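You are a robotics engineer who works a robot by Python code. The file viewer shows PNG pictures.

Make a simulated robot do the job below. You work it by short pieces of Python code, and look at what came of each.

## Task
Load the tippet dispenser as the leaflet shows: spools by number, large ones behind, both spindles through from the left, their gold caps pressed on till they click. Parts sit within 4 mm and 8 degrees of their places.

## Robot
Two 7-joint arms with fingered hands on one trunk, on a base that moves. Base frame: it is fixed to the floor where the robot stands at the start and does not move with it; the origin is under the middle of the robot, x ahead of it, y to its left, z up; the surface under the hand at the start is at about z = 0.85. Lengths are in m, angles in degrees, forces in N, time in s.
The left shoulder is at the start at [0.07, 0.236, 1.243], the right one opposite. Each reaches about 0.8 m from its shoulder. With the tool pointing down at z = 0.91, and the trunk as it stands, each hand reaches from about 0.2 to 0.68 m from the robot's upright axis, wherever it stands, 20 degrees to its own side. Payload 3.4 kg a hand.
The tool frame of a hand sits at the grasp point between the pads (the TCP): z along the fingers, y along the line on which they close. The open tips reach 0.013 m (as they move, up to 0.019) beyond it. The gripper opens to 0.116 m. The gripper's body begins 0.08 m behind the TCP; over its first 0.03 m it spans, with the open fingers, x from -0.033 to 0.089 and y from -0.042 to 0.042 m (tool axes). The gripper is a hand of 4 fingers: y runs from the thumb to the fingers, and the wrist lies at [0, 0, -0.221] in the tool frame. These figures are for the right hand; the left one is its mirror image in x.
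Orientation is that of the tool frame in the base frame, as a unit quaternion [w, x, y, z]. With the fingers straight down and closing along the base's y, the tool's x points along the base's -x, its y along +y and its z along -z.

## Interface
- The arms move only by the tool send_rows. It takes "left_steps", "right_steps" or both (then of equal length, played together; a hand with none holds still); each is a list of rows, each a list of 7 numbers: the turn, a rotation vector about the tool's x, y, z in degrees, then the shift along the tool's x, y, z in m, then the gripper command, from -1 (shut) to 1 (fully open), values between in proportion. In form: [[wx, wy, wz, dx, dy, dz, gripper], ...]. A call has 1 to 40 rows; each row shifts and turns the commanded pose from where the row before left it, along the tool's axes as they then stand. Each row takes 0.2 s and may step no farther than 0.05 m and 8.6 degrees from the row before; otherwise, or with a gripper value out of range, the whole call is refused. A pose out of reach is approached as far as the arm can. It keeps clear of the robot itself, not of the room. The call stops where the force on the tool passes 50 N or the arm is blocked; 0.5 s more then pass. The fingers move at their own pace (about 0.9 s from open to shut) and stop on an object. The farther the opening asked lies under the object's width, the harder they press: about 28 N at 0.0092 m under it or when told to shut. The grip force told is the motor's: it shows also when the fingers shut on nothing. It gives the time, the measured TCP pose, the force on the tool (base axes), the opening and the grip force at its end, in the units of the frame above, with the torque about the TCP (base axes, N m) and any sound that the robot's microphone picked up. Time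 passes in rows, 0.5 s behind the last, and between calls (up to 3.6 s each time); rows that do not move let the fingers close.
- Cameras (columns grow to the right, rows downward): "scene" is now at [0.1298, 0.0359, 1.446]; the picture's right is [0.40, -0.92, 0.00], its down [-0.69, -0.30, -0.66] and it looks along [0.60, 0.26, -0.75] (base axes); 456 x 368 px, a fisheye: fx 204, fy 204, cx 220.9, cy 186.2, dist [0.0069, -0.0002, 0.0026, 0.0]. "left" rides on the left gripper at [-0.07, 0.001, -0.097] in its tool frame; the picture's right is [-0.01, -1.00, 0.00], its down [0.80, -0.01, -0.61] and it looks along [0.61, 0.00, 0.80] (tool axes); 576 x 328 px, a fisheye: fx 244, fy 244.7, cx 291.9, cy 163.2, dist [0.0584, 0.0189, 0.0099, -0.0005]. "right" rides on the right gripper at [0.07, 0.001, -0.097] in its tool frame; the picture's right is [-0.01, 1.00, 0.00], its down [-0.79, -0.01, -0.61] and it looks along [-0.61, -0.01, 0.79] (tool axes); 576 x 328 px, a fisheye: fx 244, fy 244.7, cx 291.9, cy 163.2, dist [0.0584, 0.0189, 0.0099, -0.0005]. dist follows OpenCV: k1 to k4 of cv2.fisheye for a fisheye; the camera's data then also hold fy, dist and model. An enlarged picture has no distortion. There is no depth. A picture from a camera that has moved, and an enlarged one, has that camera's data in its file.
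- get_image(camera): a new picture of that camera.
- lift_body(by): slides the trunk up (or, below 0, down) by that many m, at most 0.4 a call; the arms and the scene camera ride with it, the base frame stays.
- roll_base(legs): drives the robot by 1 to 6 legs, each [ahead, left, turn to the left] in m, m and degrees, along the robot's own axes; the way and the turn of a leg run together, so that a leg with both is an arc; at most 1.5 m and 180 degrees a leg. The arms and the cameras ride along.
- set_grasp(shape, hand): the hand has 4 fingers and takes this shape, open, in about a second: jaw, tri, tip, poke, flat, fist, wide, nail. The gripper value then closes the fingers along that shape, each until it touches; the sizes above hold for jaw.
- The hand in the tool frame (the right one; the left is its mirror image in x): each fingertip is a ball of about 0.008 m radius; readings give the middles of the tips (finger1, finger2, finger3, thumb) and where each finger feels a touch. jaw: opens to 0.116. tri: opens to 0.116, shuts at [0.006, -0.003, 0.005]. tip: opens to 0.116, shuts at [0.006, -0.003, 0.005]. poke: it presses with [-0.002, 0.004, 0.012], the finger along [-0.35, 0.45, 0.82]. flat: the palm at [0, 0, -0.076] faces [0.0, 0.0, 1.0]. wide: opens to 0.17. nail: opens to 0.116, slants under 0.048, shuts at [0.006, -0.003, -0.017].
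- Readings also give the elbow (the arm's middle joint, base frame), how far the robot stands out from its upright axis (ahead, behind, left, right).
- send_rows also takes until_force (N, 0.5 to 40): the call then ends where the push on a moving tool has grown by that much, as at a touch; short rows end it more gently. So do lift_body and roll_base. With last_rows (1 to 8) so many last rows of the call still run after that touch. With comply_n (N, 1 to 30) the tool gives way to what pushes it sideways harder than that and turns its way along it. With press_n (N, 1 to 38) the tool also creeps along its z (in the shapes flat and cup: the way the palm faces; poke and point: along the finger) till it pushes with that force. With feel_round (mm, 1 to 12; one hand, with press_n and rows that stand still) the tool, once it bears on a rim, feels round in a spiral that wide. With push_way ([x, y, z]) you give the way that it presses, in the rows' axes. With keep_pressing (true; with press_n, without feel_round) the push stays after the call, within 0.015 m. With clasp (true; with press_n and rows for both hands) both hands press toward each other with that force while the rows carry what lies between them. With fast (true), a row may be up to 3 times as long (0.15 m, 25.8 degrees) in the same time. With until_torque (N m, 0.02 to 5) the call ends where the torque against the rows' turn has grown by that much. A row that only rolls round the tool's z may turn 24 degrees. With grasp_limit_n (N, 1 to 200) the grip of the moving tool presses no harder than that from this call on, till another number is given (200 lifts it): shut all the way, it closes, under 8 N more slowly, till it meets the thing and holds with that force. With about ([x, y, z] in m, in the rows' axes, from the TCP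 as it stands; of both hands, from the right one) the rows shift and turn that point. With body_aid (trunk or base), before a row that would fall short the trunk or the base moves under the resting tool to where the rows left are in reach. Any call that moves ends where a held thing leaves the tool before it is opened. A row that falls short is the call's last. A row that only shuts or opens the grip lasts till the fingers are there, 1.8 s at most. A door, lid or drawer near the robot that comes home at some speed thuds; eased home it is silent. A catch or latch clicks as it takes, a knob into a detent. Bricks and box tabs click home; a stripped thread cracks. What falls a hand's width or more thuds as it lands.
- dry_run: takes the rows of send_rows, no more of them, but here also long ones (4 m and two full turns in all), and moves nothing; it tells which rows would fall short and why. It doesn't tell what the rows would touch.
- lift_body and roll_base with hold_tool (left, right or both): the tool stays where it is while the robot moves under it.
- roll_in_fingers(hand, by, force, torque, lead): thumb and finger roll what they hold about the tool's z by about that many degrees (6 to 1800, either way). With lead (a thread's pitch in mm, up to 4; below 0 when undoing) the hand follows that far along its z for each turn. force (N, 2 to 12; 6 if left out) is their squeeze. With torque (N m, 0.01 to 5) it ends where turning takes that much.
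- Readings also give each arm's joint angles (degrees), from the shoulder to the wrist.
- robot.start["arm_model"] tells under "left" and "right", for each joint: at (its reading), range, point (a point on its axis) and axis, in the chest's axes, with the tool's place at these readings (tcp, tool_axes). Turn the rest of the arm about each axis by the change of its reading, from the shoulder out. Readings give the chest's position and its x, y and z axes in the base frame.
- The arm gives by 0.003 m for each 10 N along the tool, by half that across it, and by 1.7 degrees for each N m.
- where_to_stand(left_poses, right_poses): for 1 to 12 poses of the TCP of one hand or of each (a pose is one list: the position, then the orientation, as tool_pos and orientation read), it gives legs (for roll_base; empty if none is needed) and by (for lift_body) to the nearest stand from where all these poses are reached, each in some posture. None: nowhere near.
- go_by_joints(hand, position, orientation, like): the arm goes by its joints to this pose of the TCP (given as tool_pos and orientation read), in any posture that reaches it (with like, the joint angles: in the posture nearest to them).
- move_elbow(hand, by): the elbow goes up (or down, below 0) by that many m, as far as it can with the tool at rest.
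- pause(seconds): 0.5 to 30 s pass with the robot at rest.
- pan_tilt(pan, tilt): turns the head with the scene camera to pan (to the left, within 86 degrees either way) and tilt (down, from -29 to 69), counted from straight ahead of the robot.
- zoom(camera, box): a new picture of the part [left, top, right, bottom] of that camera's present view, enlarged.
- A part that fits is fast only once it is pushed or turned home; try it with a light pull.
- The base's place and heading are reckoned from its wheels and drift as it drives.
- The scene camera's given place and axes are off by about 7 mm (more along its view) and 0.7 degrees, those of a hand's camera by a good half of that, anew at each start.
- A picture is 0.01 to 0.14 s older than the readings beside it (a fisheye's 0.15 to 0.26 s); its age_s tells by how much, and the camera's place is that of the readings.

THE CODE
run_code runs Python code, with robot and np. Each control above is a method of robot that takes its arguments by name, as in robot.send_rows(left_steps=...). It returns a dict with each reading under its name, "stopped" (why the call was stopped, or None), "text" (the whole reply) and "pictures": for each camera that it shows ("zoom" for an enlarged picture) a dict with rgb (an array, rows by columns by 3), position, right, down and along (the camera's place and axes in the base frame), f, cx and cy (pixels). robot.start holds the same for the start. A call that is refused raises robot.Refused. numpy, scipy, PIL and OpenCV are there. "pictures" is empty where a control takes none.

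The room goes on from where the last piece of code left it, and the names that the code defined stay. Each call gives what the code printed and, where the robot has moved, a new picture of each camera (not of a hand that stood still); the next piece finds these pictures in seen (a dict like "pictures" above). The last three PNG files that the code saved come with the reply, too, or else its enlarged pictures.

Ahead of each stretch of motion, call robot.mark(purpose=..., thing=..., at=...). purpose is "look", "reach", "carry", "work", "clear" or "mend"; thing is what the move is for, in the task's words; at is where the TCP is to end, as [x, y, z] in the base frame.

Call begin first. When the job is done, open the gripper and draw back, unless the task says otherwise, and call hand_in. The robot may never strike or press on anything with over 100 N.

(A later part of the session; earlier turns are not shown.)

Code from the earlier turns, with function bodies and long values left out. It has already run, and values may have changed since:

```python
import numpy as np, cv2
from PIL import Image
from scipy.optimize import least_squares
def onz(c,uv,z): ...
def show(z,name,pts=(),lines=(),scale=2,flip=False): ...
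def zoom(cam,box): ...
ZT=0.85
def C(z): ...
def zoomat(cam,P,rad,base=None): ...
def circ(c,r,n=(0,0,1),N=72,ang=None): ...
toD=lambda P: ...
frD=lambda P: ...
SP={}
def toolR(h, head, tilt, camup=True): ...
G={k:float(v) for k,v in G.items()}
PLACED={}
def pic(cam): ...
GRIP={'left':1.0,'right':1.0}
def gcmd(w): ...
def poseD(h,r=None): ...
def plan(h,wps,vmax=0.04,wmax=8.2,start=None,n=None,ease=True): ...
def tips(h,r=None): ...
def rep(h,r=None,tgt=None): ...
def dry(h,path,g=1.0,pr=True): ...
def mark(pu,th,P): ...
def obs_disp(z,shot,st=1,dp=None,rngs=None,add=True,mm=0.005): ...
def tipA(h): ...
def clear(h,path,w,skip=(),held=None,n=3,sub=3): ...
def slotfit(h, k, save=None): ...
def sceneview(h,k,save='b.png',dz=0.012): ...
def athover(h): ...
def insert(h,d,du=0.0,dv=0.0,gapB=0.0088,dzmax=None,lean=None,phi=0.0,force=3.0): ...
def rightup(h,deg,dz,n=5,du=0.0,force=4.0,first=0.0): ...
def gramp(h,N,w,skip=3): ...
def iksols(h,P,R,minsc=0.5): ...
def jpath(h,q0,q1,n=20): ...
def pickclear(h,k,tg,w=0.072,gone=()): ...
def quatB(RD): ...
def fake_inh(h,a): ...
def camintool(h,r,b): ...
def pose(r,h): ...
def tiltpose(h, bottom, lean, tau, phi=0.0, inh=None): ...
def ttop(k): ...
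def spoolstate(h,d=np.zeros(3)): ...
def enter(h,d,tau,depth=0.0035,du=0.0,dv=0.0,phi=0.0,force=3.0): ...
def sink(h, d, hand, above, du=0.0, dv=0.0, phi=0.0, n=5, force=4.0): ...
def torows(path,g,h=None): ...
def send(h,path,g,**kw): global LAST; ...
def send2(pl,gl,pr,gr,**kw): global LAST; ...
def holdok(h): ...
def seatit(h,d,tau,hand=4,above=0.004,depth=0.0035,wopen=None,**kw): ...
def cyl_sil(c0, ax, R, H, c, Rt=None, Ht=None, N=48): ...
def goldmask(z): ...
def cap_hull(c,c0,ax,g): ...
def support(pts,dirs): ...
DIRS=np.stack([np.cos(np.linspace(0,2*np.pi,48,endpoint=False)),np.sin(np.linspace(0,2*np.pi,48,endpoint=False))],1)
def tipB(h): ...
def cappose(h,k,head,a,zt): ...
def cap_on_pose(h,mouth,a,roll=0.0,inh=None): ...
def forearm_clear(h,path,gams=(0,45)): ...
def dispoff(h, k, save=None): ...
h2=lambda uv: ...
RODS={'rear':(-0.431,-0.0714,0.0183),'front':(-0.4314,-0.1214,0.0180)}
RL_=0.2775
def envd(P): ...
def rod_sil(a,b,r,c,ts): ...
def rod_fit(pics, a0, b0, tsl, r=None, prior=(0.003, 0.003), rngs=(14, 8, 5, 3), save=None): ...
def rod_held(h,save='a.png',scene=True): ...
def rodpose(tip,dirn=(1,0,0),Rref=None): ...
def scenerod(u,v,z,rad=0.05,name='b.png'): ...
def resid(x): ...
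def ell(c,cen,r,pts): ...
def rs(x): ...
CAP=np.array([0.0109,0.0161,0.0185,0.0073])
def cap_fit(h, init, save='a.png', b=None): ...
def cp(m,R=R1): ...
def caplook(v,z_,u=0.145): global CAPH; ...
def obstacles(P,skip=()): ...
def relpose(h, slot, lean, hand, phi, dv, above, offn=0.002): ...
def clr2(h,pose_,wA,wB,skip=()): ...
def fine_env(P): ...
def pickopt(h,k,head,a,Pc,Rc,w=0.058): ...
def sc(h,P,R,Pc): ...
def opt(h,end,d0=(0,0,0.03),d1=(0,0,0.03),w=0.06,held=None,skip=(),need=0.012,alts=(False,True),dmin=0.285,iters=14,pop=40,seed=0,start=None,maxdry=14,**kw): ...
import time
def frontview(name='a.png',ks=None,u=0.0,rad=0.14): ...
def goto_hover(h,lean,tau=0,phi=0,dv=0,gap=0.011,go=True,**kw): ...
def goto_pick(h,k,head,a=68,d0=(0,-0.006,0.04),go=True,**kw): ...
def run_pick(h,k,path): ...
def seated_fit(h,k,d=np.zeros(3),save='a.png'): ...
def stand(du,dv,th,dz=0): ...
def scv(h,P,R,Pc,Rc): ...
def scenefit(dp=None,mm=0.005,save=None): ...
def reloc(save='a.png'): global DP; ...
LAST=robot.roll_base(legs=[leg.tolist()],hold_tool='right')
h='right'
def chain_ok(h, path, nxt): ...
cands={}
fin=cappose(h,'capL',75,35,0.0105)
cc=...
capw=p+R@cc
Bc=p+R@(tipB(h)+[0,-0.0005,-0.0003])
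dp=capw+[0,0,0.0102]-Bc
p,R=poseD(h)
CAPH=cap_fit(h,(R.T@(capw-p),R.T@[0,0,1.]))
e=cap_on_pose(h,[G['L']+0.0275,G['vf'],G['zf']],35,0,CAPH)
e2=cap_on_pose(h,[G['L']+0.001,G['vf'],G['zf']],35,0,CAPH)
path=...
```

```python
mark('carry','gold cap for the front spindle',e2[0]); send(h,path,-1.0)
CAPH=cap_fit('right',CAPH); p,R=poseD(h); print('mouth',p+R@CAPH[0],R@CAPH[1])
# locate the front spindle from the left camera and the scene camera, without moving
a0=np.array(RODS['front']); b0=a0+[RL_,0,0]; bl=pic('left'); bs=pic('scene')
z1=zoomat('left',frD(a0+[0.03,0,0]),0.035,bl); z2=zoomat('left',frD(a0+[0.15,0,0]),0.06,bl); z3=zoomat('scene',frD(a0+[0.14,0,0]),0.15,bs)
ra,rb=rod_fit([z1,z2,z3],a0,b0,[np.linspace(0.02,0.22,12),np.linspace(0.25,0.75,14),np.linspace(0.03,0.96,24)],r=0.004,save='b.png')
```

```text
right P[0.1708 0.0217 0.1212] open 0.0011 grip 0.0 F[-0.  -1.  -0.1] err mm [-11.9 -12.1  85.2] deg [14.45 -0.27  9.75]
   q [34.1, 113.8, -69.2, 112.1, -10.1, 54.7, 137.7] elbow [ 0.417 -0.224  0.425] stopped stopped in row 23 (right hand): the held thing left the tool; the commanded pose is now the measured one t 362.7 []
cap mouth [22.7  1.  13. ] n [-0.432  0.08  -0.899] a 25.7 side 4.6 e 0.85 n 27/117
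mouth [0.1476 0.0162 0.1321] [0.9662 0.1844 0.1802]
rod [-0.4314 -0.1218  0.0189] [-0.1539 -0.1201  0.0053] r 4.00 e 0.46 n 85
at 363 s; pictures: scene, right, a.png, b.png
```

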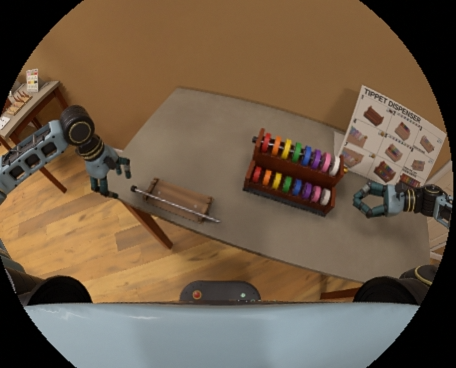

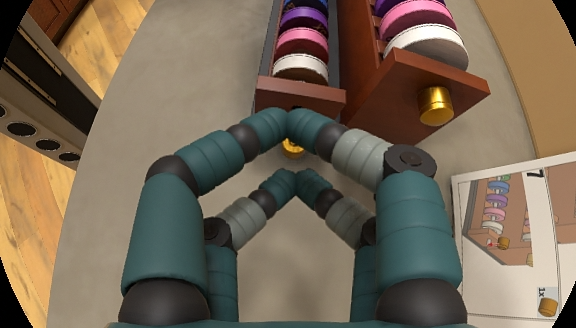

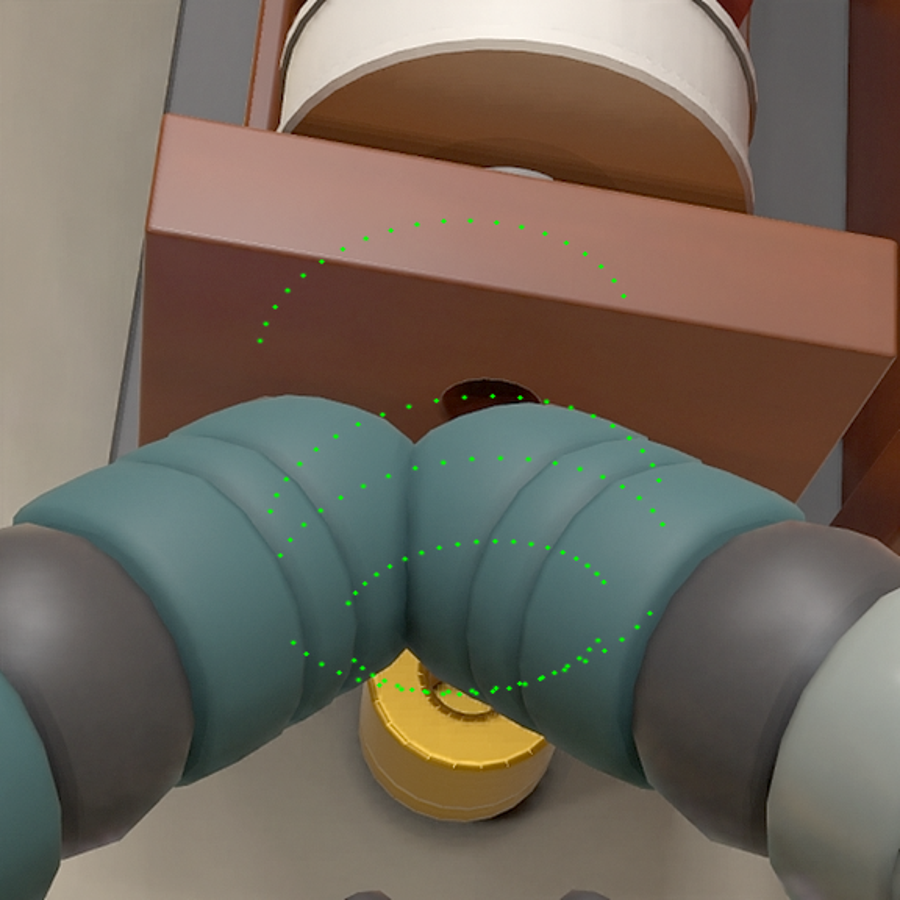

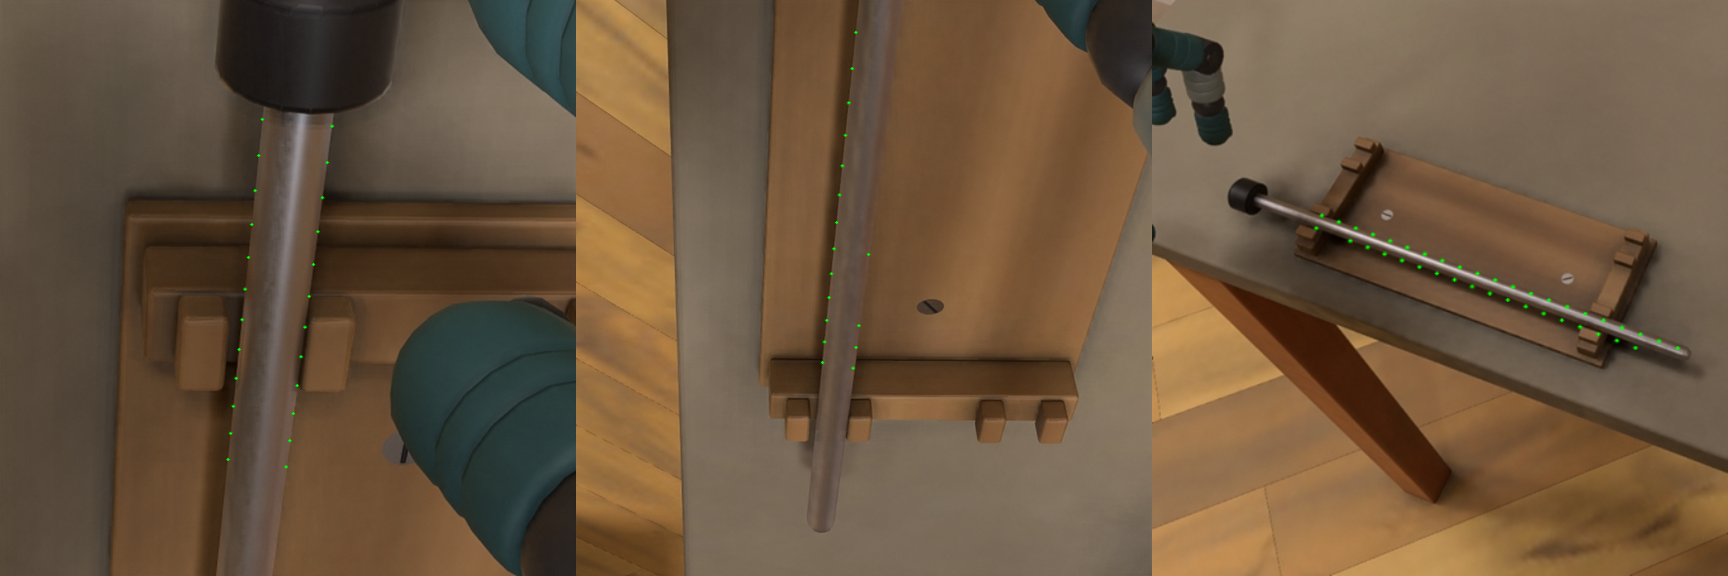

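```python
print(LAST['text'])
b=pic('right'); bs=pic('scene'); Image.fromarray(b['rgb']).resize((1152,656),Image.BICUBIC).save('a.png')
z=zoomat('scene',frD([0.2,0.02,0.01]),0.12,bs); show(C(z),'b.png')
z=zoom('right',[230,90,360,220]); Image.fromarray(z['rgb']).resize((900,900)).save('c.png')
```

```text
clock: 362.7
left_tool_pos: [0.2345, 0.7682, 0.9364]
left_orientation: [0.0, 0.775, -0.633, 0.003]
left_force: [-0.5, 0.3, -0.1]
left_torque: [-0.03, 0.0, 0.0]
left_opening: 0.0517
left_grip_force: 0.1
left_shape: tip
left_fingertips: [[-0.0187, 0.034, 0.0048], [0.0191, 0.0338, 0.005], [0.0192, -0.0337, 0.0051], [-0.019, -0.0339, 0.0038]]
left_joint angles: [88.9, 74.0, -95.8, 120.3, 86.4, -84.0, -153.8]
left_elbow: [-0.0667, 0.816, 1.1877]
right_tool_pos: [0.5276, 0.189, 0.9715]
right_orientation: [-0.309, 0.454, 0.756, 0.357]
right_force: [-1.0, -0.2, -0.1]
right_torque: [-0.04, -0.03, -0.03]
right_opening: 0.0011
right_grip_force: 0.0
right_shape: tip
right_fingertips: [[0.0188, 0.0079, 0.0038], [-0.0198, 0.0084, 0.0047], [-0.0193, -0.0057, 0.0049], [0.0183, -0.0108, 0.0047]]
right_joint angles: [34.1, 113.8, -69.2, 112.1, -10.1, 54.7, 137.7]
right_elbow: [0.3352, -0.0996, 1.2748]
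right joints allow a turn about the tool's z of: [80.0, -340.0]
trunk travel left (down, up): [-0.702, 0.238]
robot x, y, heading: [0.0432, 0.3063, 31.9]
stands out: [0.473, 0.263, 0.558, 0.585]
chest position: [0.0464, 0.3087, 1.1955]
chest axes: [[0.8495, 0.5275, -0.0012], [-0.5275, 0.8495, -0.0005], [0.0008, 0.001, 1.0]]
head pan, tilt: [0.1, 58.1]
stopped in row 23 (right hand): the held thing left the tool; the commanded pose is now the measured one
at 363 s; pictures: a.png, b.png, c.png
```

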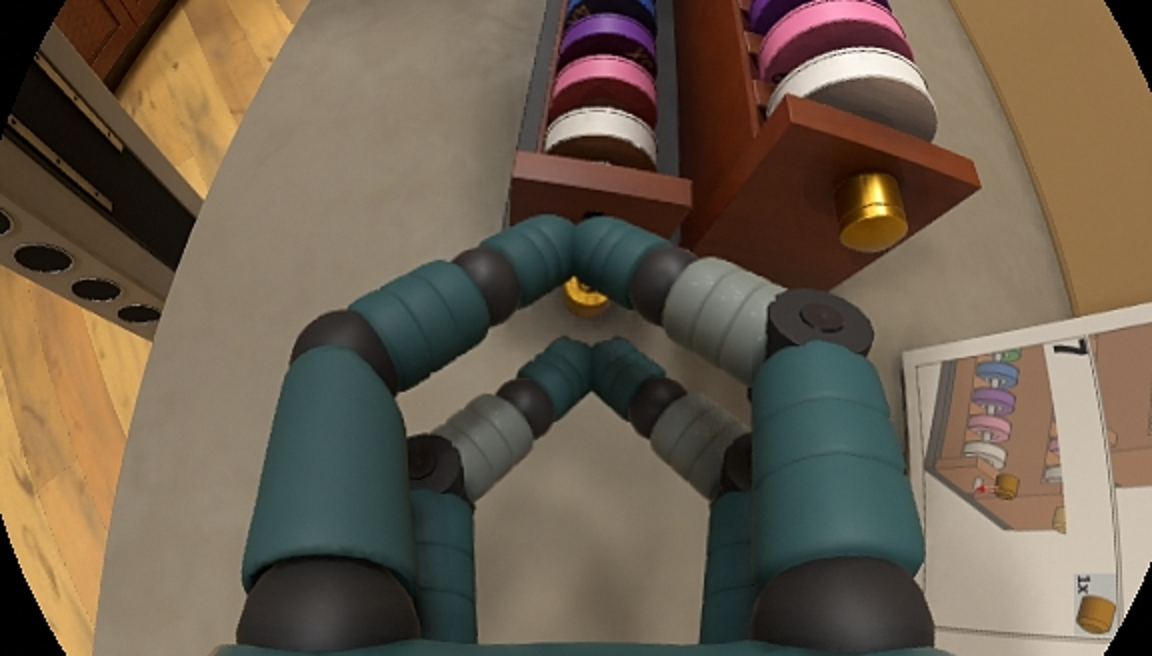

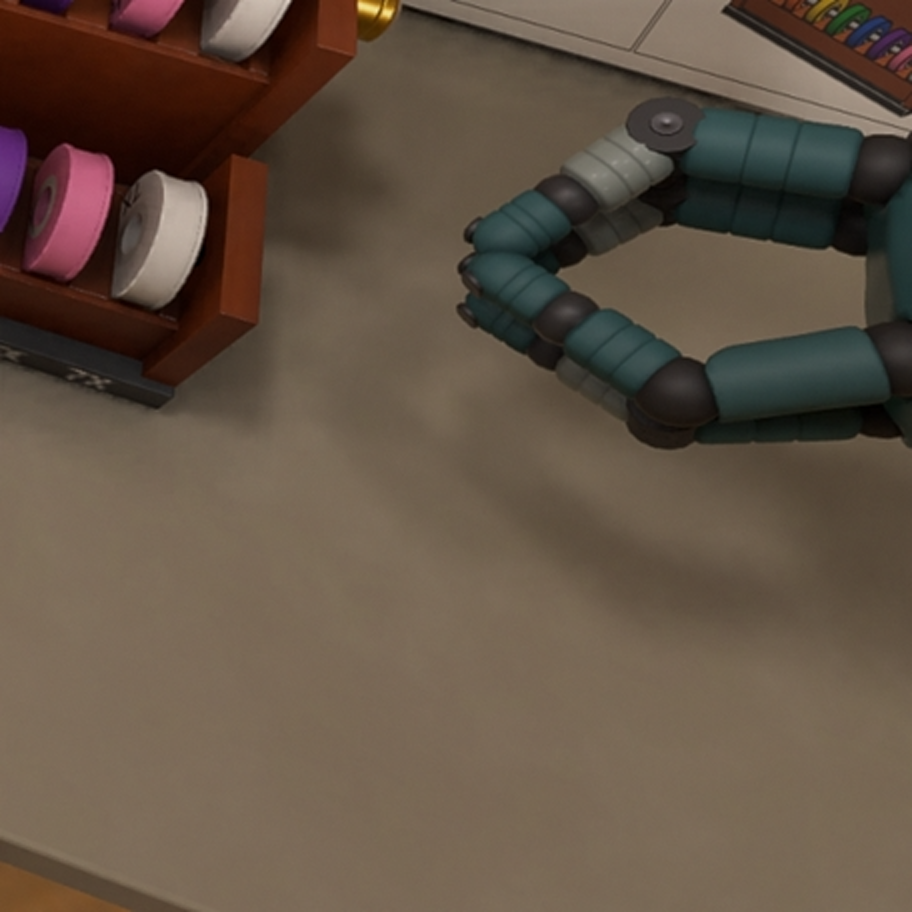

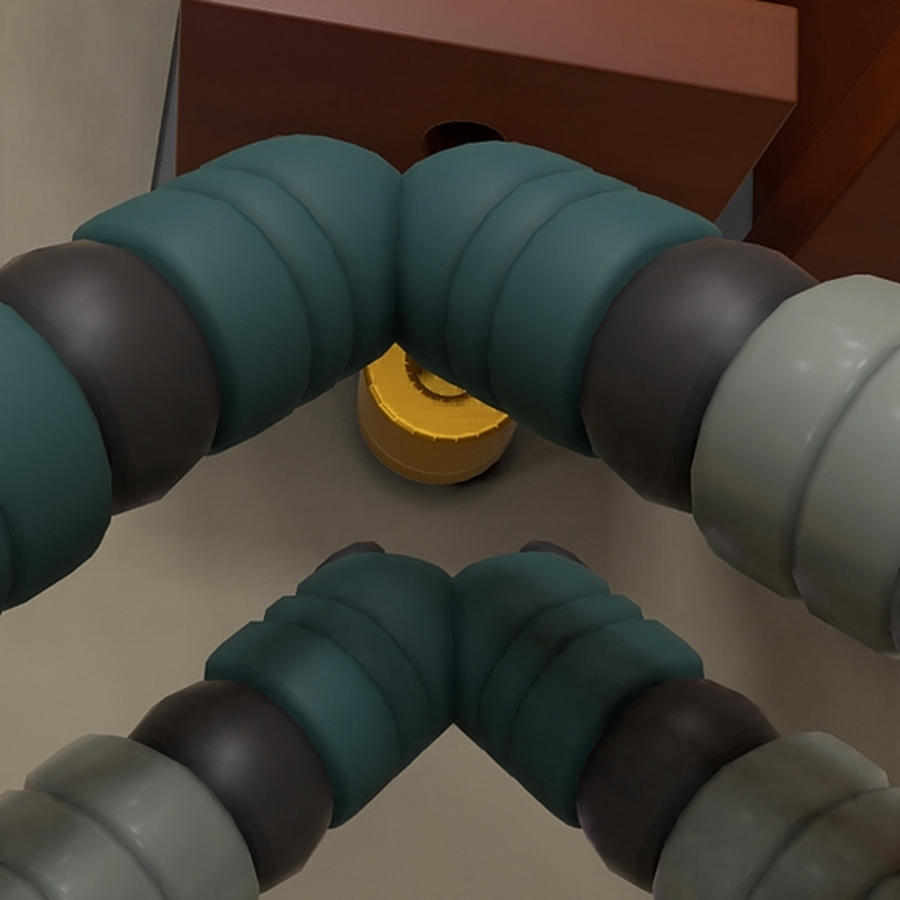

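```python
z=zoom('right',[268,118,318,168]); z['cam']='right'; c=C(z); Image.fromarray(z['rgb']).resize((900,900)).save('a.png'); print(toD(c['position']),z['rgb'].shape)
zz=zoom('right',[230,90,360,220]); zz['cam']='right'; cz=C(zz); s_=zz['rgb'].shape[0]/900
print('mouth centre if z=18.5',toD(onz(cz,np.array([443,372])*s_,ZT+0.0185)))
top=np.array([(366,378),(378,410),(400,430),(430,440),(460,440),(490,430),(510,416)])*s_; hole=np.array([(406,368),(413,387),(430,399),(452,402),(470,397)])*s_
bot=np.array([(362,432),(380,462),(410,480),(440,484),(475,476),(502,455)])*s_
def rs(x): return np.r_[ell(cz,frD([x[0],x[1],0.0185]),0.0105,top),ell(cz,frD([x[0],x[1],0.0185]),x[2],hole),ell(cz,frD([x[0],x[1],0.0027]),0.0109,bot)]
o=least_squares(rs,[0.15,0.03,0.0045],x_scale=0.001,jac='3-point',loss='soft_l1'); print(o.x,np.abs(o.fun).mean())
zd=zoomat('right',frD([0.1,0.06,0.07]),0.09,pic('right')); x,e_,n_,im=obs_disp(zd,'x',add=False); print(x,e_,n_); Image.fromarray(im).resize((900,900)).save('b.png')
zs=zoomat('scene',frD([0.14,0.03,0.03]),0.05,pic('scene')); zs['rgb']=np.clip((zs['rgb']/255.)**0.7*255,0,255).astype(np.uint8); show(C(zs),'c.png',[frD([o.x[0],o.x[1],0.0185]),frD([o.x[0],o.x[1],0])])
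```

```text
[ 0.2125 -0.0002  0.2292] (576, 576, 3)
mouth centre if z=18.5 [0.1155 0.0441 0.0185]
[0.116  0.0443 0.0049] 3.71339819762493
[-0.0025  0.0035 -0.0009 -0.0001  0.0022  0.0007] 0.44703268013141134 30
at 363 s; pictures: a.png, b.png, c.png
```

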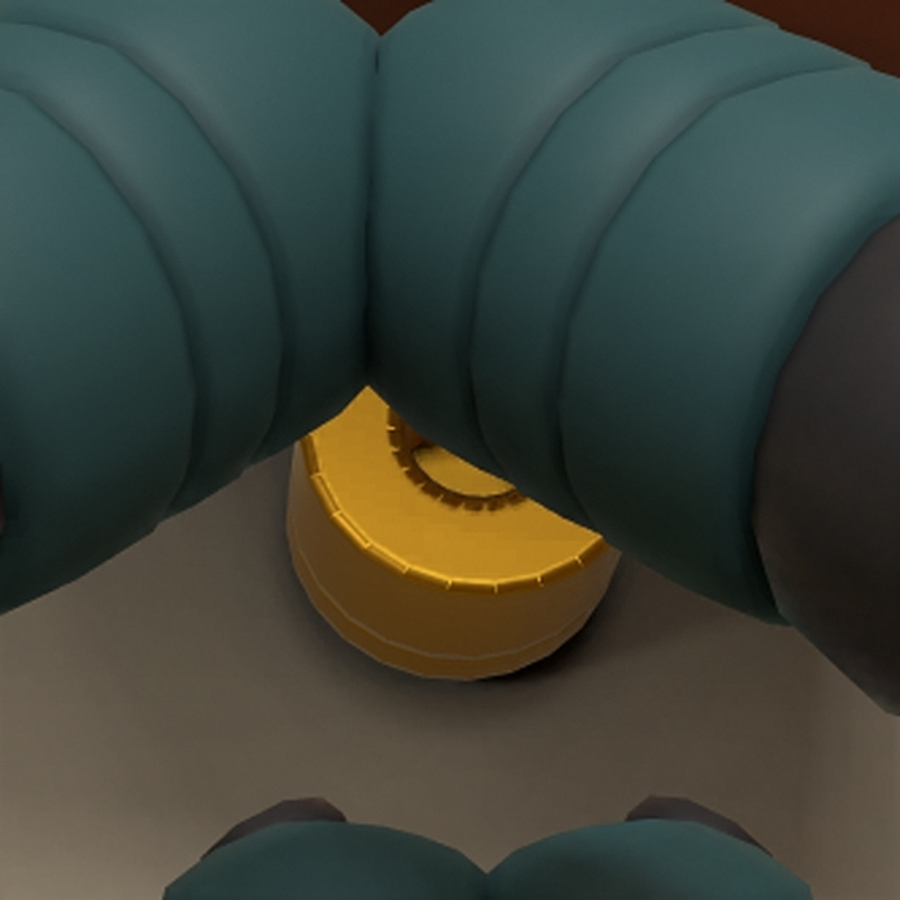

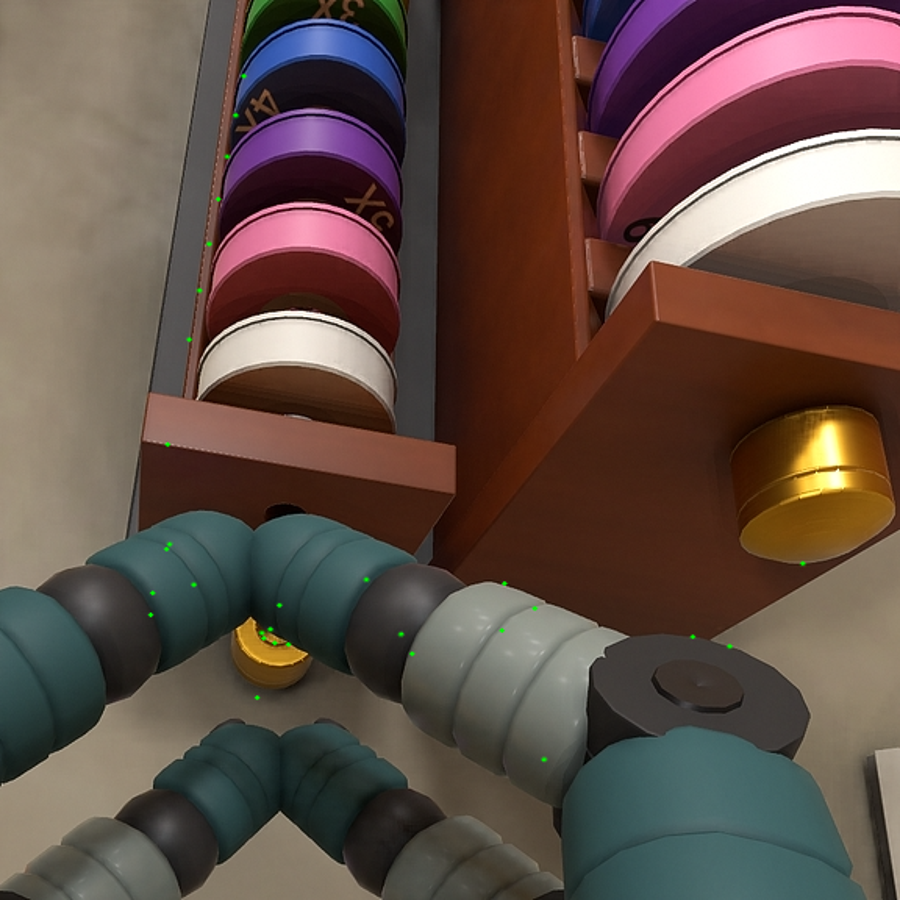

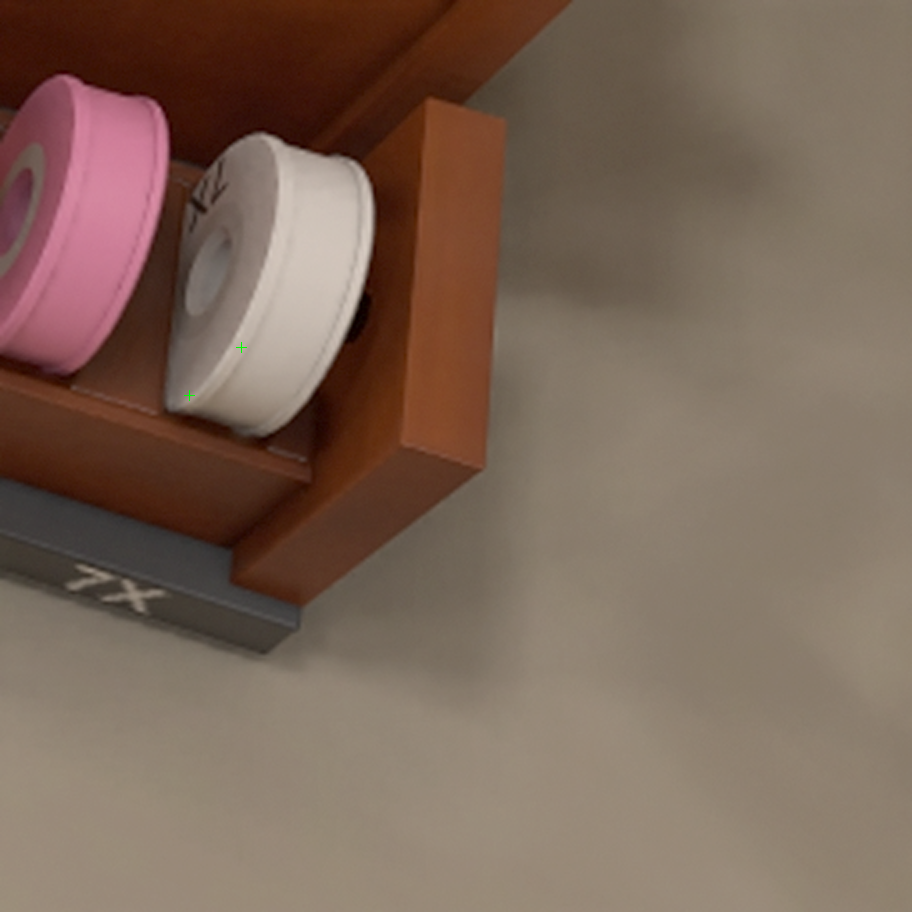

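```python
robot.mark(purpose='mend',thing='gold cap for the front spindle, dropped',at=[round(float(x),4) for x in frD(poseD('right')[0])])
LAST=robot.pause(seconds=1.0); rep('right'); 
b=pic('right'); print(b.get('age_s')); Image.fromarray(b['rgb']).resize((1152,656),Image.BICUBIC).save('a.png')
zd=zoomat('right',frD([0.1,0.06,0.07]),0.09,b); x,e_,n_,im=obs_disp(zd,'x',add=False); print(x,e_,n_); Image.fromarray(im).resize((900,900)).save('b.png')
z=zoomat('scene',frD([0.2,0.02,0.01]),0.12,pic('scene')); show(C(z),'c.png')
```

```text
right P[0.1703 0.0211 0.121 ] open 0.0000 grip 27.5 F[-0.1 -0.5 -0.4]
   q [34.2, 113.8, -69.1, 112.2, -10.1, 54.8, 137.6] elbow [ 0.417 -0.224  0.425] stopped None t 363.7 []
0.227
[ 0.0012 -0.0013 -0.     -0.0007 -0.0003  0.0004] 0.283030896215577 52
at 364 s; pictures: scene, a.png, b.png, c.png
```

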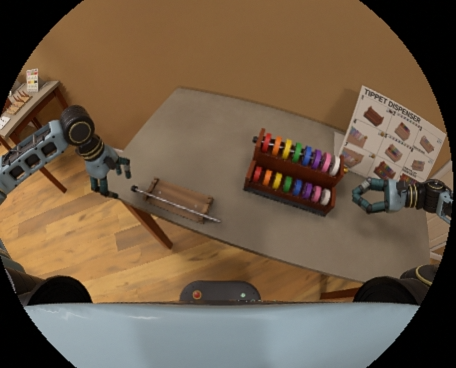

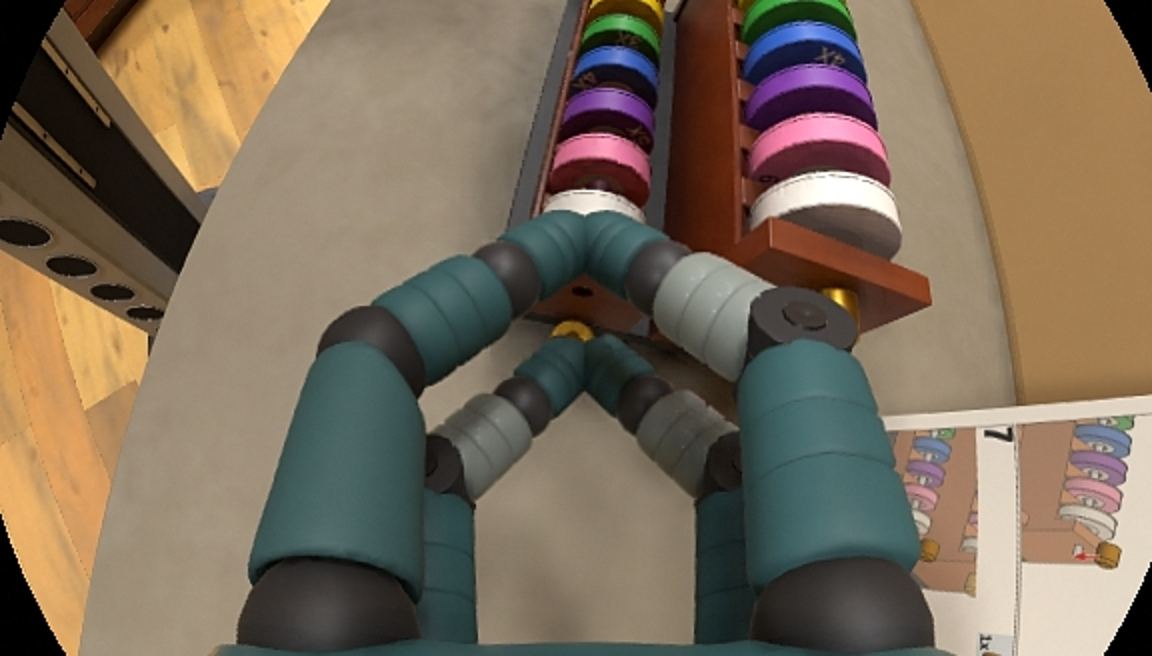

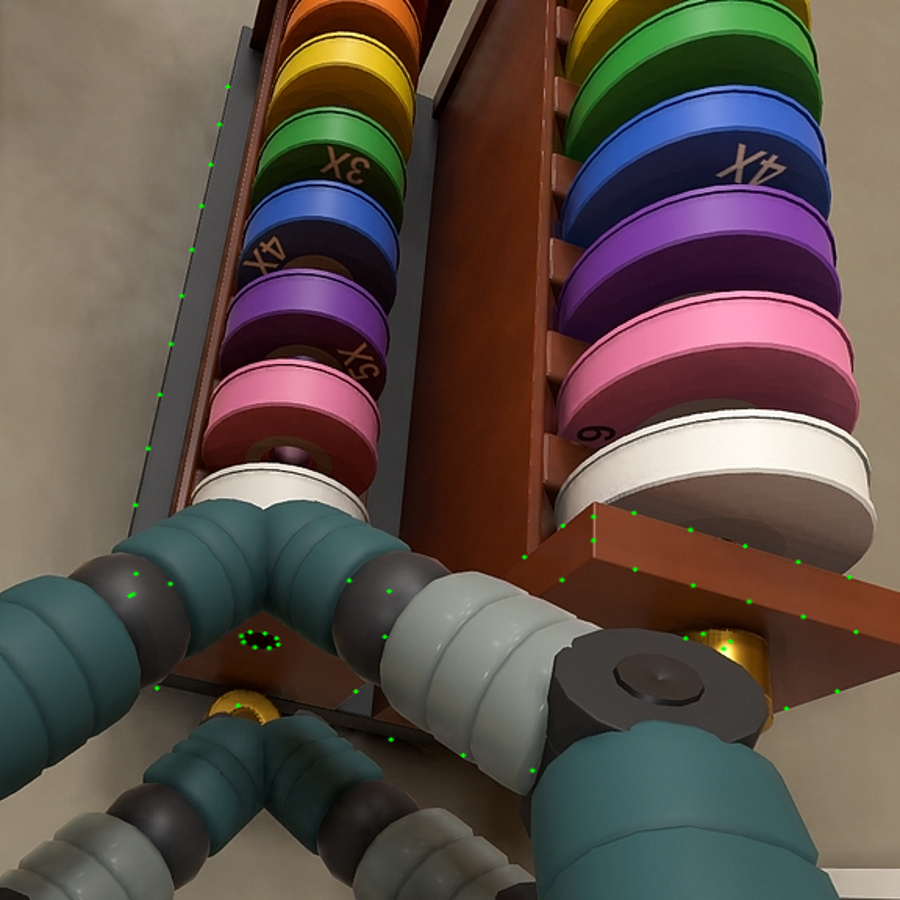

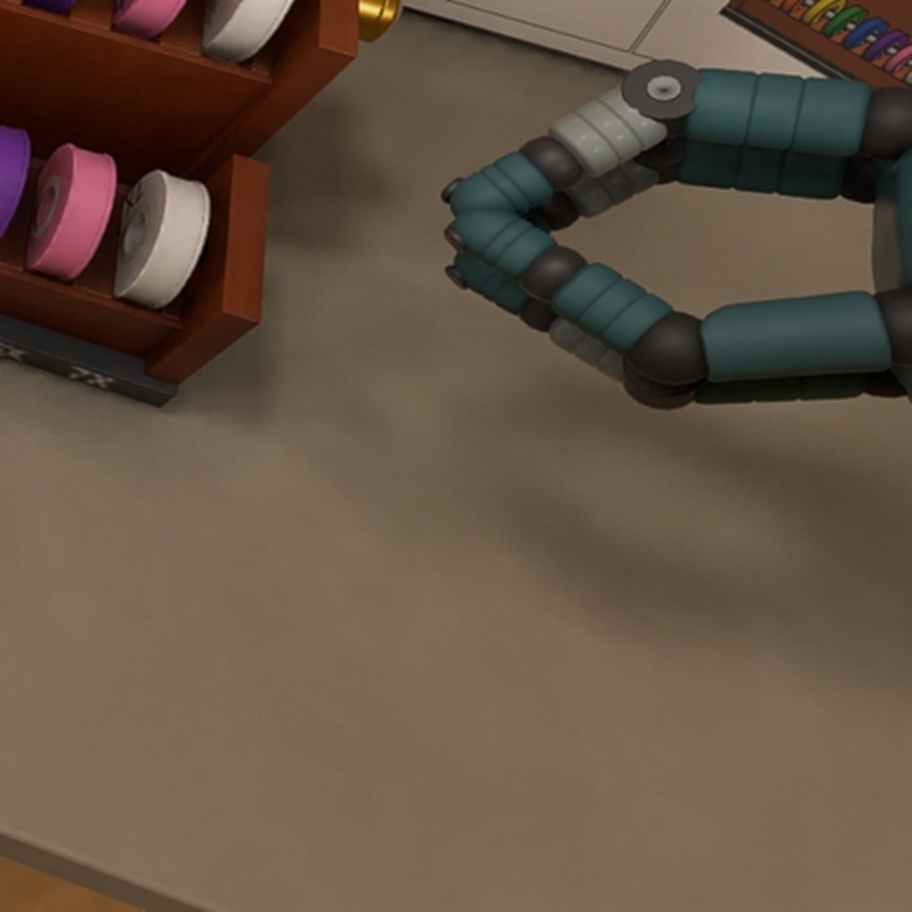

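```python
b=pic('right'); z=zoomat('right',frD([0.143,0.033,0.015]),0.022,b); c=C(z); z['rgb']=np.clip((z['rgb']/255.)**0.75*255,0,255).astype(np.uint8)
Image.fromarray(z['rgb']).resize((900,900),Image.BICUBIC).save('a.png')
lines=[(frD([G['L'],0.0,zz]),frD([G['L'],0.07,zz])) for zz in (0,0.012)]
show(c,'b.png',list(circ(frD([0.143,0.033,0.0185]),0.0109,(0,0,1),24)[0])+[frD([G['L'],G['vf'],G['zf']])],lines); print(toD(c['position']))
```

```text
[ 0.2125 -0.0006  0.2289]
at 364 s; pictures: a.png, b.png
```

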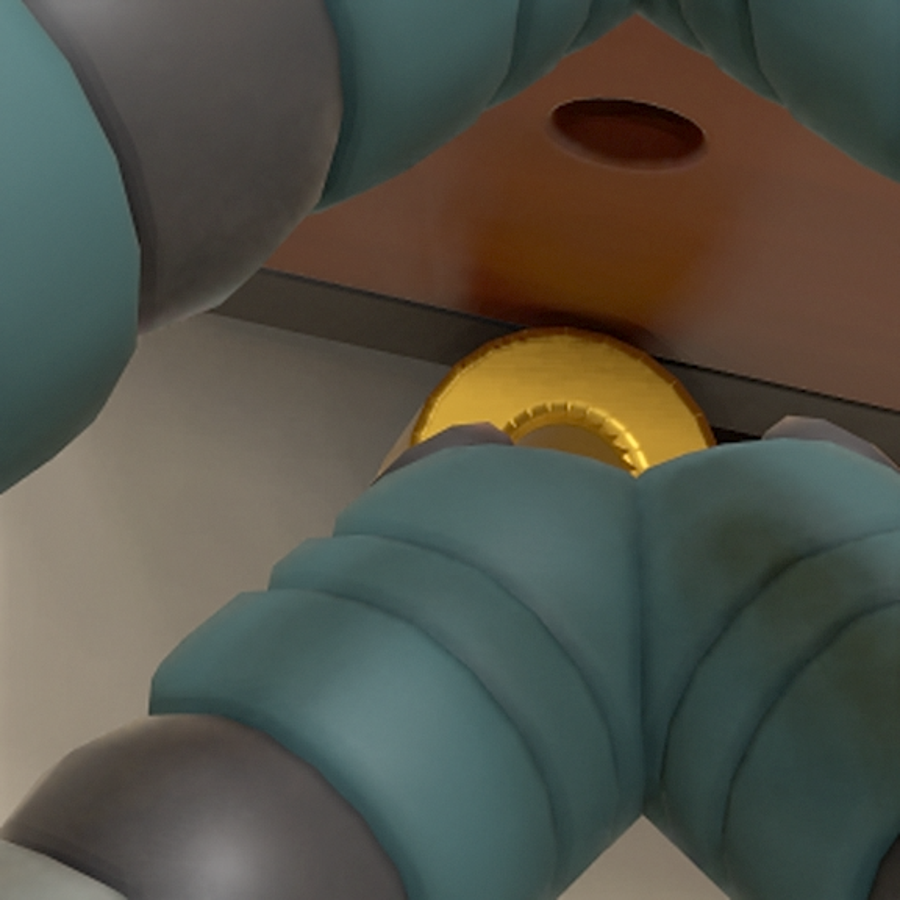

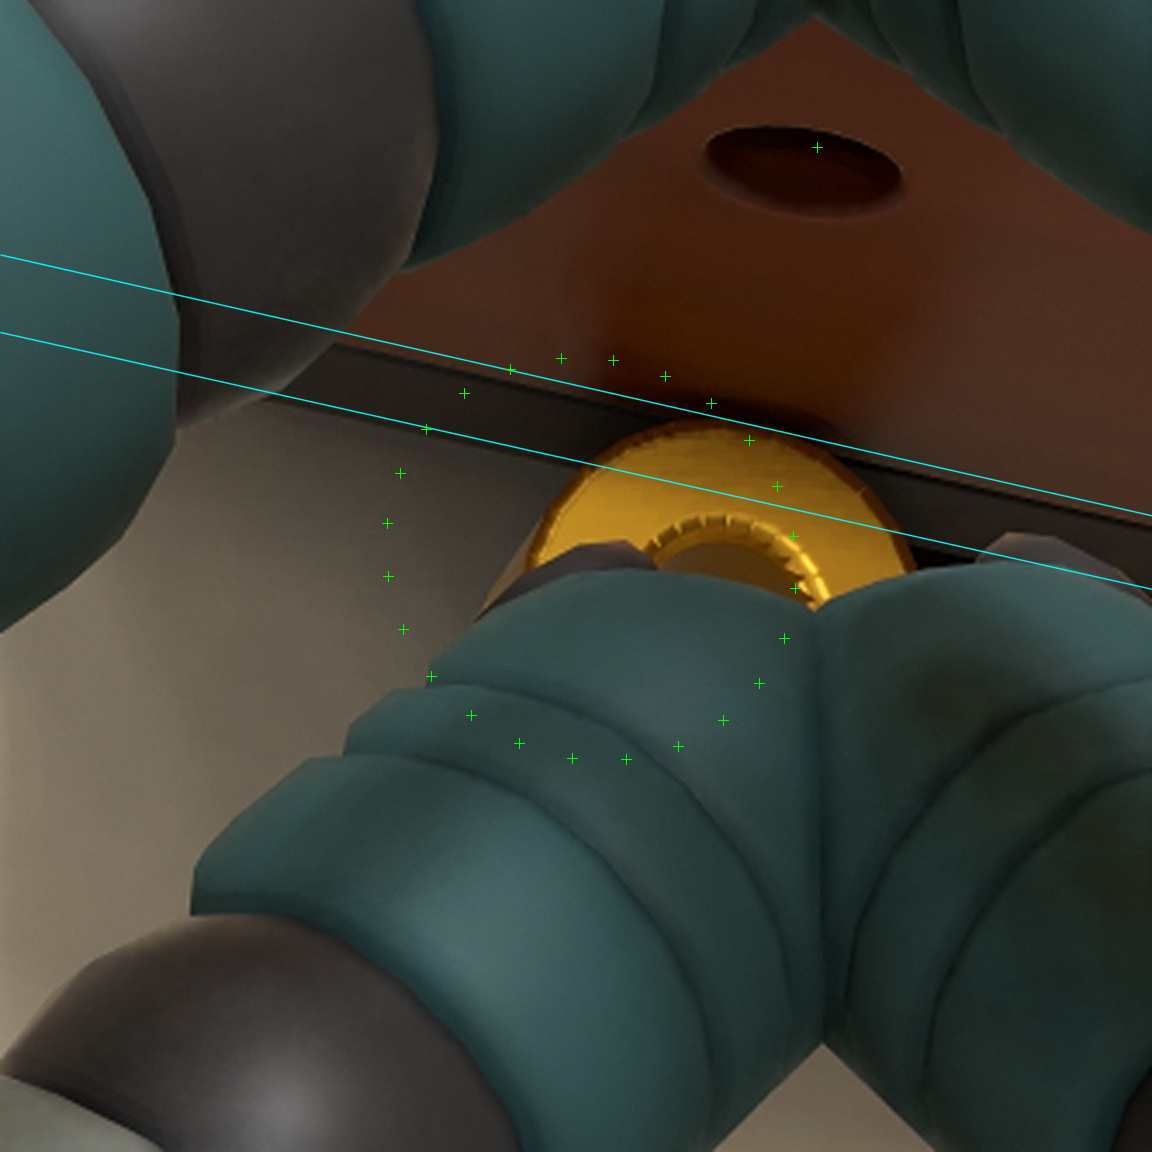

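```python
s_=z['rgb'].shape[0]/900
rim=np.array([(412,438),(432,390),(470,352),(520,331),(560,327),(610,337),(660,365),(695,402),(716,445)])*s_; hole=np.array([(503,432),(530,411),(565,404),(600,411),(630,435),(648,468)])*s_
o=least_squares(lambda x:np.r_[ell(c,frD([x[0],x[1],0.0183]),0.0108,rim),ell(c,frD([x[0],x[1],0.0185]),x[2],hole)],[0.145,0.04,0.005],x_scale=0.001,jac='3-point',loss='soft_l1'); print(o.x,np.abs(o.fun).mean())
print([toD(onz(c,np.array(q)*s_,ZT+0.012)).round(4) for q in ((260,267),(500,320),(680,360),(895,411))],[toD(onz(c,np.array(q)*s_,ZT)).round(4) for q in ((215,313),(440,366))],toD(onz(c,np.array([628,134])*s_,ZT+G['zf'])))
h='right'; RB=toolR(h,90,4,True); print(RB.round(2))
def Bpose(P,R): return np.array(P)-R@tipB(h),R
capxy=np.array([0.1435,0.0408]); SP['capL'][:2]=capxy
fin=Bpose([*capxy,0.014],RB); print(clear(h,[fin],0.034))
hov=Bpose([capxy[0]+0.007,capxy[1],0.042],RB)
path=opt(h,hov,d0=(0.003,0,0.001),d1=(0.004,0,0.012),w=0.034,vmax=0.04,wmax=8.3,slow_end=0.02,alts=(False,),iters=10)
if path: print([p.round(3).tolist() for p,R in path]); dry(h,path+[fin])
```

```text
[0.1446 0.0406 0.0054] 0.745570224595996
[array([0.1322, 0.0182, 0.012 ]), array([0.1321, 0.0353, 0.012 ]), array([0.132 , 0.0484, 0.012 ]), array([0.1322, 0.0645, 0.012 ])] [array([0.1319, 0.0167, 0.    ]), array([0.1322, 0.0334, 0.    ])] [0.1329 0.0348 0.0498]
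[[-1.    0.   -0.07]
 [ 0.    1.    0.  ]
 [ 0.07  0.   -1.  ]]
[(4.0, 'table', 'row 1', 'pt 0'), (4.2, 'disp', 'row 1', 'pt 20'), (20.2, 'ends', 'row 1', 'pt 37')]
no path; 30 cands
   (False, 'right hand would fall short: row 7, 8 (row 7: joint 2, 7 at its end (1 is at the shoulder); short by 0.004 m and 4.0 degrees; another posture of the arm reaches the last pose; with body_aid the robot ')
   (False, 'right hand would fall short: row 7, 8 (row 7: joint 2, 7 at its end (1 is at the shoulder); short by 0.005 m and 4.0 degrees; another posture of the arm reaches the last pose; with body_aid the robot ')
   (False, 'right hand would fall short: row 7, 8 (row 7: joint 2, 7 at its end (1 is at the shoulder); short by 0.01 m and 5.0 degrees; another posture of the arm reaches the last pose; with body_aid the robot l')
   (False, 'right hand would fall short: row 8, 9 (row 8: joint 2, 7 at its end (1 is at the shoulder); short by 0.007 m and 6.0 degrees; another posture of the arm reaches the last pose; with body_aid the robot ')
at 364 s; pictures: scene
```

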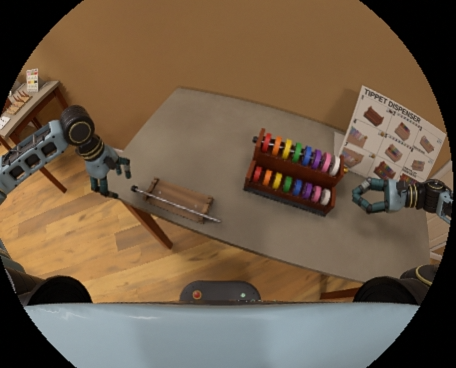

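```python
def listsol(h,tg,tag,minsc=0.15):
    Q,El=iksols(h,*tg,minsc); Qd=np.degrees(Q); print(tag)
    for sg in (1,-1):
        m=(np.sign(Qd[:,5])==sg)&(Qd[:,2]<60)
        if m.any():
            q=Qd[m]; o=np.argsort(El[m][:,2]); print('   ',sg,[(q[i].round(0).astype(int).tolist(),round(float(El[m][i,2]),2)) for i in o[[0,len(o)//2,-1]]])
listsol(h,fin,'vertical cam left')
listsol(h,(np.array([0.163,0.04,0.018]),toolR(h,-90,0,True)),'vertical cam right')
for head in (90,60,30,0,-30):
    R=toolR(h,head,72); listsol(h,(np.array([0.22,0.03,0.0095])-R@tipA(h),R),'A head %d'%head)
for head in (60,30,0):
    R=toolR(h,head,0); listsol(h,(np.array([0.22,0.03,0.011])-R@tipB(h),R),'vertical cam toward %d'%head)
listsol(h,cap_on_pose(h,[G['L']+0.002,G['vf'],G['zf']],35),'F1 35')
listsol(h,cap_on_pose(h,[G['L']+0.002,G['vf'],G['zf']],60),'F1 60')
listsol(h,cap_on_pose(h,[G['L']+0.002,G['vf'],G['zf']],86,20),'F2 roll20')
```

```text
vertical cam left
    1 [([-5, 42, 8, 120, -130, 110, -143], 0.14), ([114, 86, -135, 120, -97, 68, -125], 0.34), ([-36, 144, -10, 120, -51, 23, -142], 0.5)]
    -1 [([-5, 42, 8, 120, 50, -110, 37], 0.14), ([114, 86, -135, 120, 83, -68, 55], 0.34), ([-36, 144, -10, 120, 129, -23, 38], 0.5)]
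vertical cam right
A head 90
    1 [([-24, 44, 30, 80, -59, 95, 169], 0.16), ([-49, 77, 12, 80, -15, 76, 144], 0.29), ([-63, 114, -16, 80, 37, 82, 111], 0.37)]
    -1 [([-11, 29, 42, 80, 100, -111, -5], 0.11), ([-33, 56, 22, 80, 137, -85, -19], 0.21), ([-63, 114, -16, 80, -143, -82, -69], 0.37)]
A head 60
    1 [([-57, 41, 36, 104, -40, 53, 167], 0.22), ([39, 103, -103, 104, 38, 52, 111], 0.37), ([-49, 117, -39, 104, 70, 74, 93], 0.4)]
    -1 [([-17, 5, 58, 104, 89, -96, 6], 0.08), ([123, 139, -144, 104, 140, -53, -13], 0.22), ([-49, 117, -39, 104, -110, -74, -87], 0.4)]
A head 30
    1 [([-29, -14, 54, 124, -97, 65, -166], 0.1), ([64, 111, -131, 124, 81, 42, 71], 0.36), ([-46, 114, -42, 124, 103, 75, 73], 0.4)]
    -1 [([-29, -14, 54, 124, 83, -65, 14], 0.1), ([77, 116, -140, 124, -105, -35, -107], 0.35), ([-46, 114, -42, 124, -77, -75, -107], 0.4)]
A head 0
    1 [([-51, -11, 25, 135, -146, 13, -112], 0.16), ([-62, 18, 16, 135, 125, 22, -6], 0.2), ([-59, 101, -18, 135, 133, 87, 51], 0.34)]
    -1 [([-51, -11, 25, 135, 34, -13, 68], 0.16), ([-59, 10, 18, 135, -45, -16, 160], 0.19), ([-59, 101, -18, 135, -47, -87, -129], 0.34)]
A head -30
    1 [([-44, 0, 1, 133, 113, 52, -14], 0.13), ([-38, 41, -15, 133, 128, 85, 6], 0.16), ([34, 73, -96, 133, 157, 111, 39], 0.25)]
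    -1 [([-44, 0, 1, 133, -67, -52, 166], 0.13), ([-22, 62, -35, 133, -40, -100, -159], 0.21), ([34, 73, -96, 133, -23, -111, -141], 0.25)]
vertical cam toward 60
    1 [([-19, 42, 23, 123, -131, 110, -122], 0.15), ([53, 99, -77, 123, -99, 67, -103], 0.36), ([-29, 141, -24, 123, -55, 22, -118], 0.51)]
    -1 [([-19, 42, 23, 123, 49, -110, 58], 0.15), ([53, 99, -77, 123, 81, -67, 77], 0.36), ([-29, 141, -24, 123, 125, -22, 62], 0.51)]
vertical cam toward 30
    1 [([-20, 42, 23, 125, -131, 110, -91], 0.15), ([56, 99, -80, 125, -100, 68, -72], 0.36), ([-29, 142, -23, 125, -58, 21, -84], 0.51)]
    -1 [([-20, 42, 23, 125, 49, -110, 89], 0.15), ([56, 99, -80, 125, 80, -68, 108], 0.36), ([-29, 142, -23, 125, 122, -21, 96], 0.51)]
vertical cam toward 0
    1 [([-19, 41, 21, 126, -132, 111, -60], 0.15), ([55, 98, -79, 126, -101, 68, -39], 0.36), ([-29, 142, -22, 126, -61, 22, -50], 0.51)]
    -1 [([-19, 41, 21, 126, 48, -111, 120], 0.15), ([55, 98, -79, 126, 79, -68, 141], 0.36), ([-29, 142, -22, 126, 119, -22, 130], 0.51)]
F1 35
    1 [([112, 104, -140, 103, -38, 56, 169], 0.31), ([-27, 114, -29, 103, 17, 50, 129], 0.42), ([-49, 137, -29, 103, 52, 63, 105], 0.45)]
    -1 [([-8, 20, 40, 103, 80, -110, 9], 0.09), ([-50, 68, 30, 103, 130, -62, -4], 0.27), ([-49, 137, -29, 103, -128, -63, -75], 0.45)]
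F1 60
    1 [([-10, 30, 30, 117, -113, 110, -158], 0.11), ([124, 107, -138, 117, -79, 65, -153], 0.29), ([-32, 143, -29, 117, 31, 33, 129], 0.51)]
    -1 [([-10, 30, 30, 117, 67, -110, 22], 0.11), ([124, 107, -138, 117, 101, -65, 27], 0.29), ([-32, 143, -29, 117, -149, -33, -51], 0.51)]
F2 roll20
    1 [([-13, 15, 21, 140, -158, 110, -164], 0.08), ([119, 105, -136, 140, -125, 70, -118], 0.3), ([-20, 140, -19, 140, -130, 22, -71], 0.53)]
    -1 [([-11, 11, 22, 140, 19, -111, 13], 0.08), ([127, 108, -144, 140, 54, -73, 60], 0.29), ([-20, 140, -19, 140, 50, -22, 109], 0.53)]
at 364 s; pictures: none, as the robot has not moved
```

```python
st=poseD(h); good=[]; t0=time.time()
for head in (60,45,30):
    for a in (55,45,35):
        for via in ((0.20,0.03,0.12),(0.21,0.05,0.10)):
            Rv=toolR(h,head,a); Rv2=toolR(h,(head+90)/2,a*0.35)
            wps=[(np.array(via),Rv),((np.array(via)+hov[0])/2+[0.005,0,0.012],Rv2),hov]
            pth=plan(h,wps,vmax=0.04,wmax=8.2); cl=clear(h,pth,0.034)
            ok=dry(h,pth+[fin],pr=False); print(head,a,via,len(pth)-1,ok,cl[0])
            if ok: good.append((len(pth),head,a,via,pth))
print(time.time()-t0)
```

```text
60 55 (0.2, 0.03, 0.12) 14 False (8.8, 'ends', 'row 14', 'pt 36')
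60 55 (0.21, 0.05, 0.1) 14 False (8.4, 'ends', 'row 14', 'pt 36')
60 45 (0.2, 0.03, 0.12) 14 False (8.8, 'ends', 'row 14', 'pt 36')
60 45 (0.21, 0.05, 0.1) 14 False (8.3, 'ends', 'row 14', 'pt 36')
60 35 (0.2, 0.03, 0.12) 13 False (8.8, 'ends', 'row 13', 'pt 36')
60 35 (0.21, 0.05, 0.1) 13 False (8.3, 'ends', 'row 13', 'pt 36')
45 55 (0.2, 0.03, 0.12) 17 False (8.8, 'ends', 'row 17', 'pt 36')
45 55 (0.21, 0.05, 0.1) 17 False (8.5, 'ends', 'row 17', 'pt 36')
45 45 (0.2, 0.03, 0.12) 17 False (8.7, 'ends', 'row 17', 'pt 36')
45 45 (0.21, 0.05, 0.1) 17 False (8.4, 'ends', 'row 17', 'pt 36')
45 35 (0.2, 0.03, 0.12) 16 False (8.7, 'ends', 'row 16', 'pt 36')
45 35 (0.21, 0.05, 0.1) 16 False (8.3, 'ends', 'row 16', 'pt 36')
30 55 (0.2, 0.03, 0.12) 20 True (8.7, 'ends', 'row 20', 'pt 36')
30 55 (0.21, 0.05, 0.1) 20 True (8.5, 'ends', 'row 20', 'pt 36')
30 45 (0.2, 0.03, 0.12) 20 False (8.7, 'ends', 'row 20', 'pt 36')
30 45 (0.21, 0.05, 0.1) 20 True (8.4, 'ends', 'row 20', 'pt 36')
30 35 (0.2, 0.03, 0.12) 19 False (8.7, 'ends', 'row 19', 'pt 36')
30 35 (0.21, 0.05, 0.1) 19 True (8.3, 'ends', 'row 19', 'pt 36')
13.692505359649658
at 364 s; pictures: scene
```

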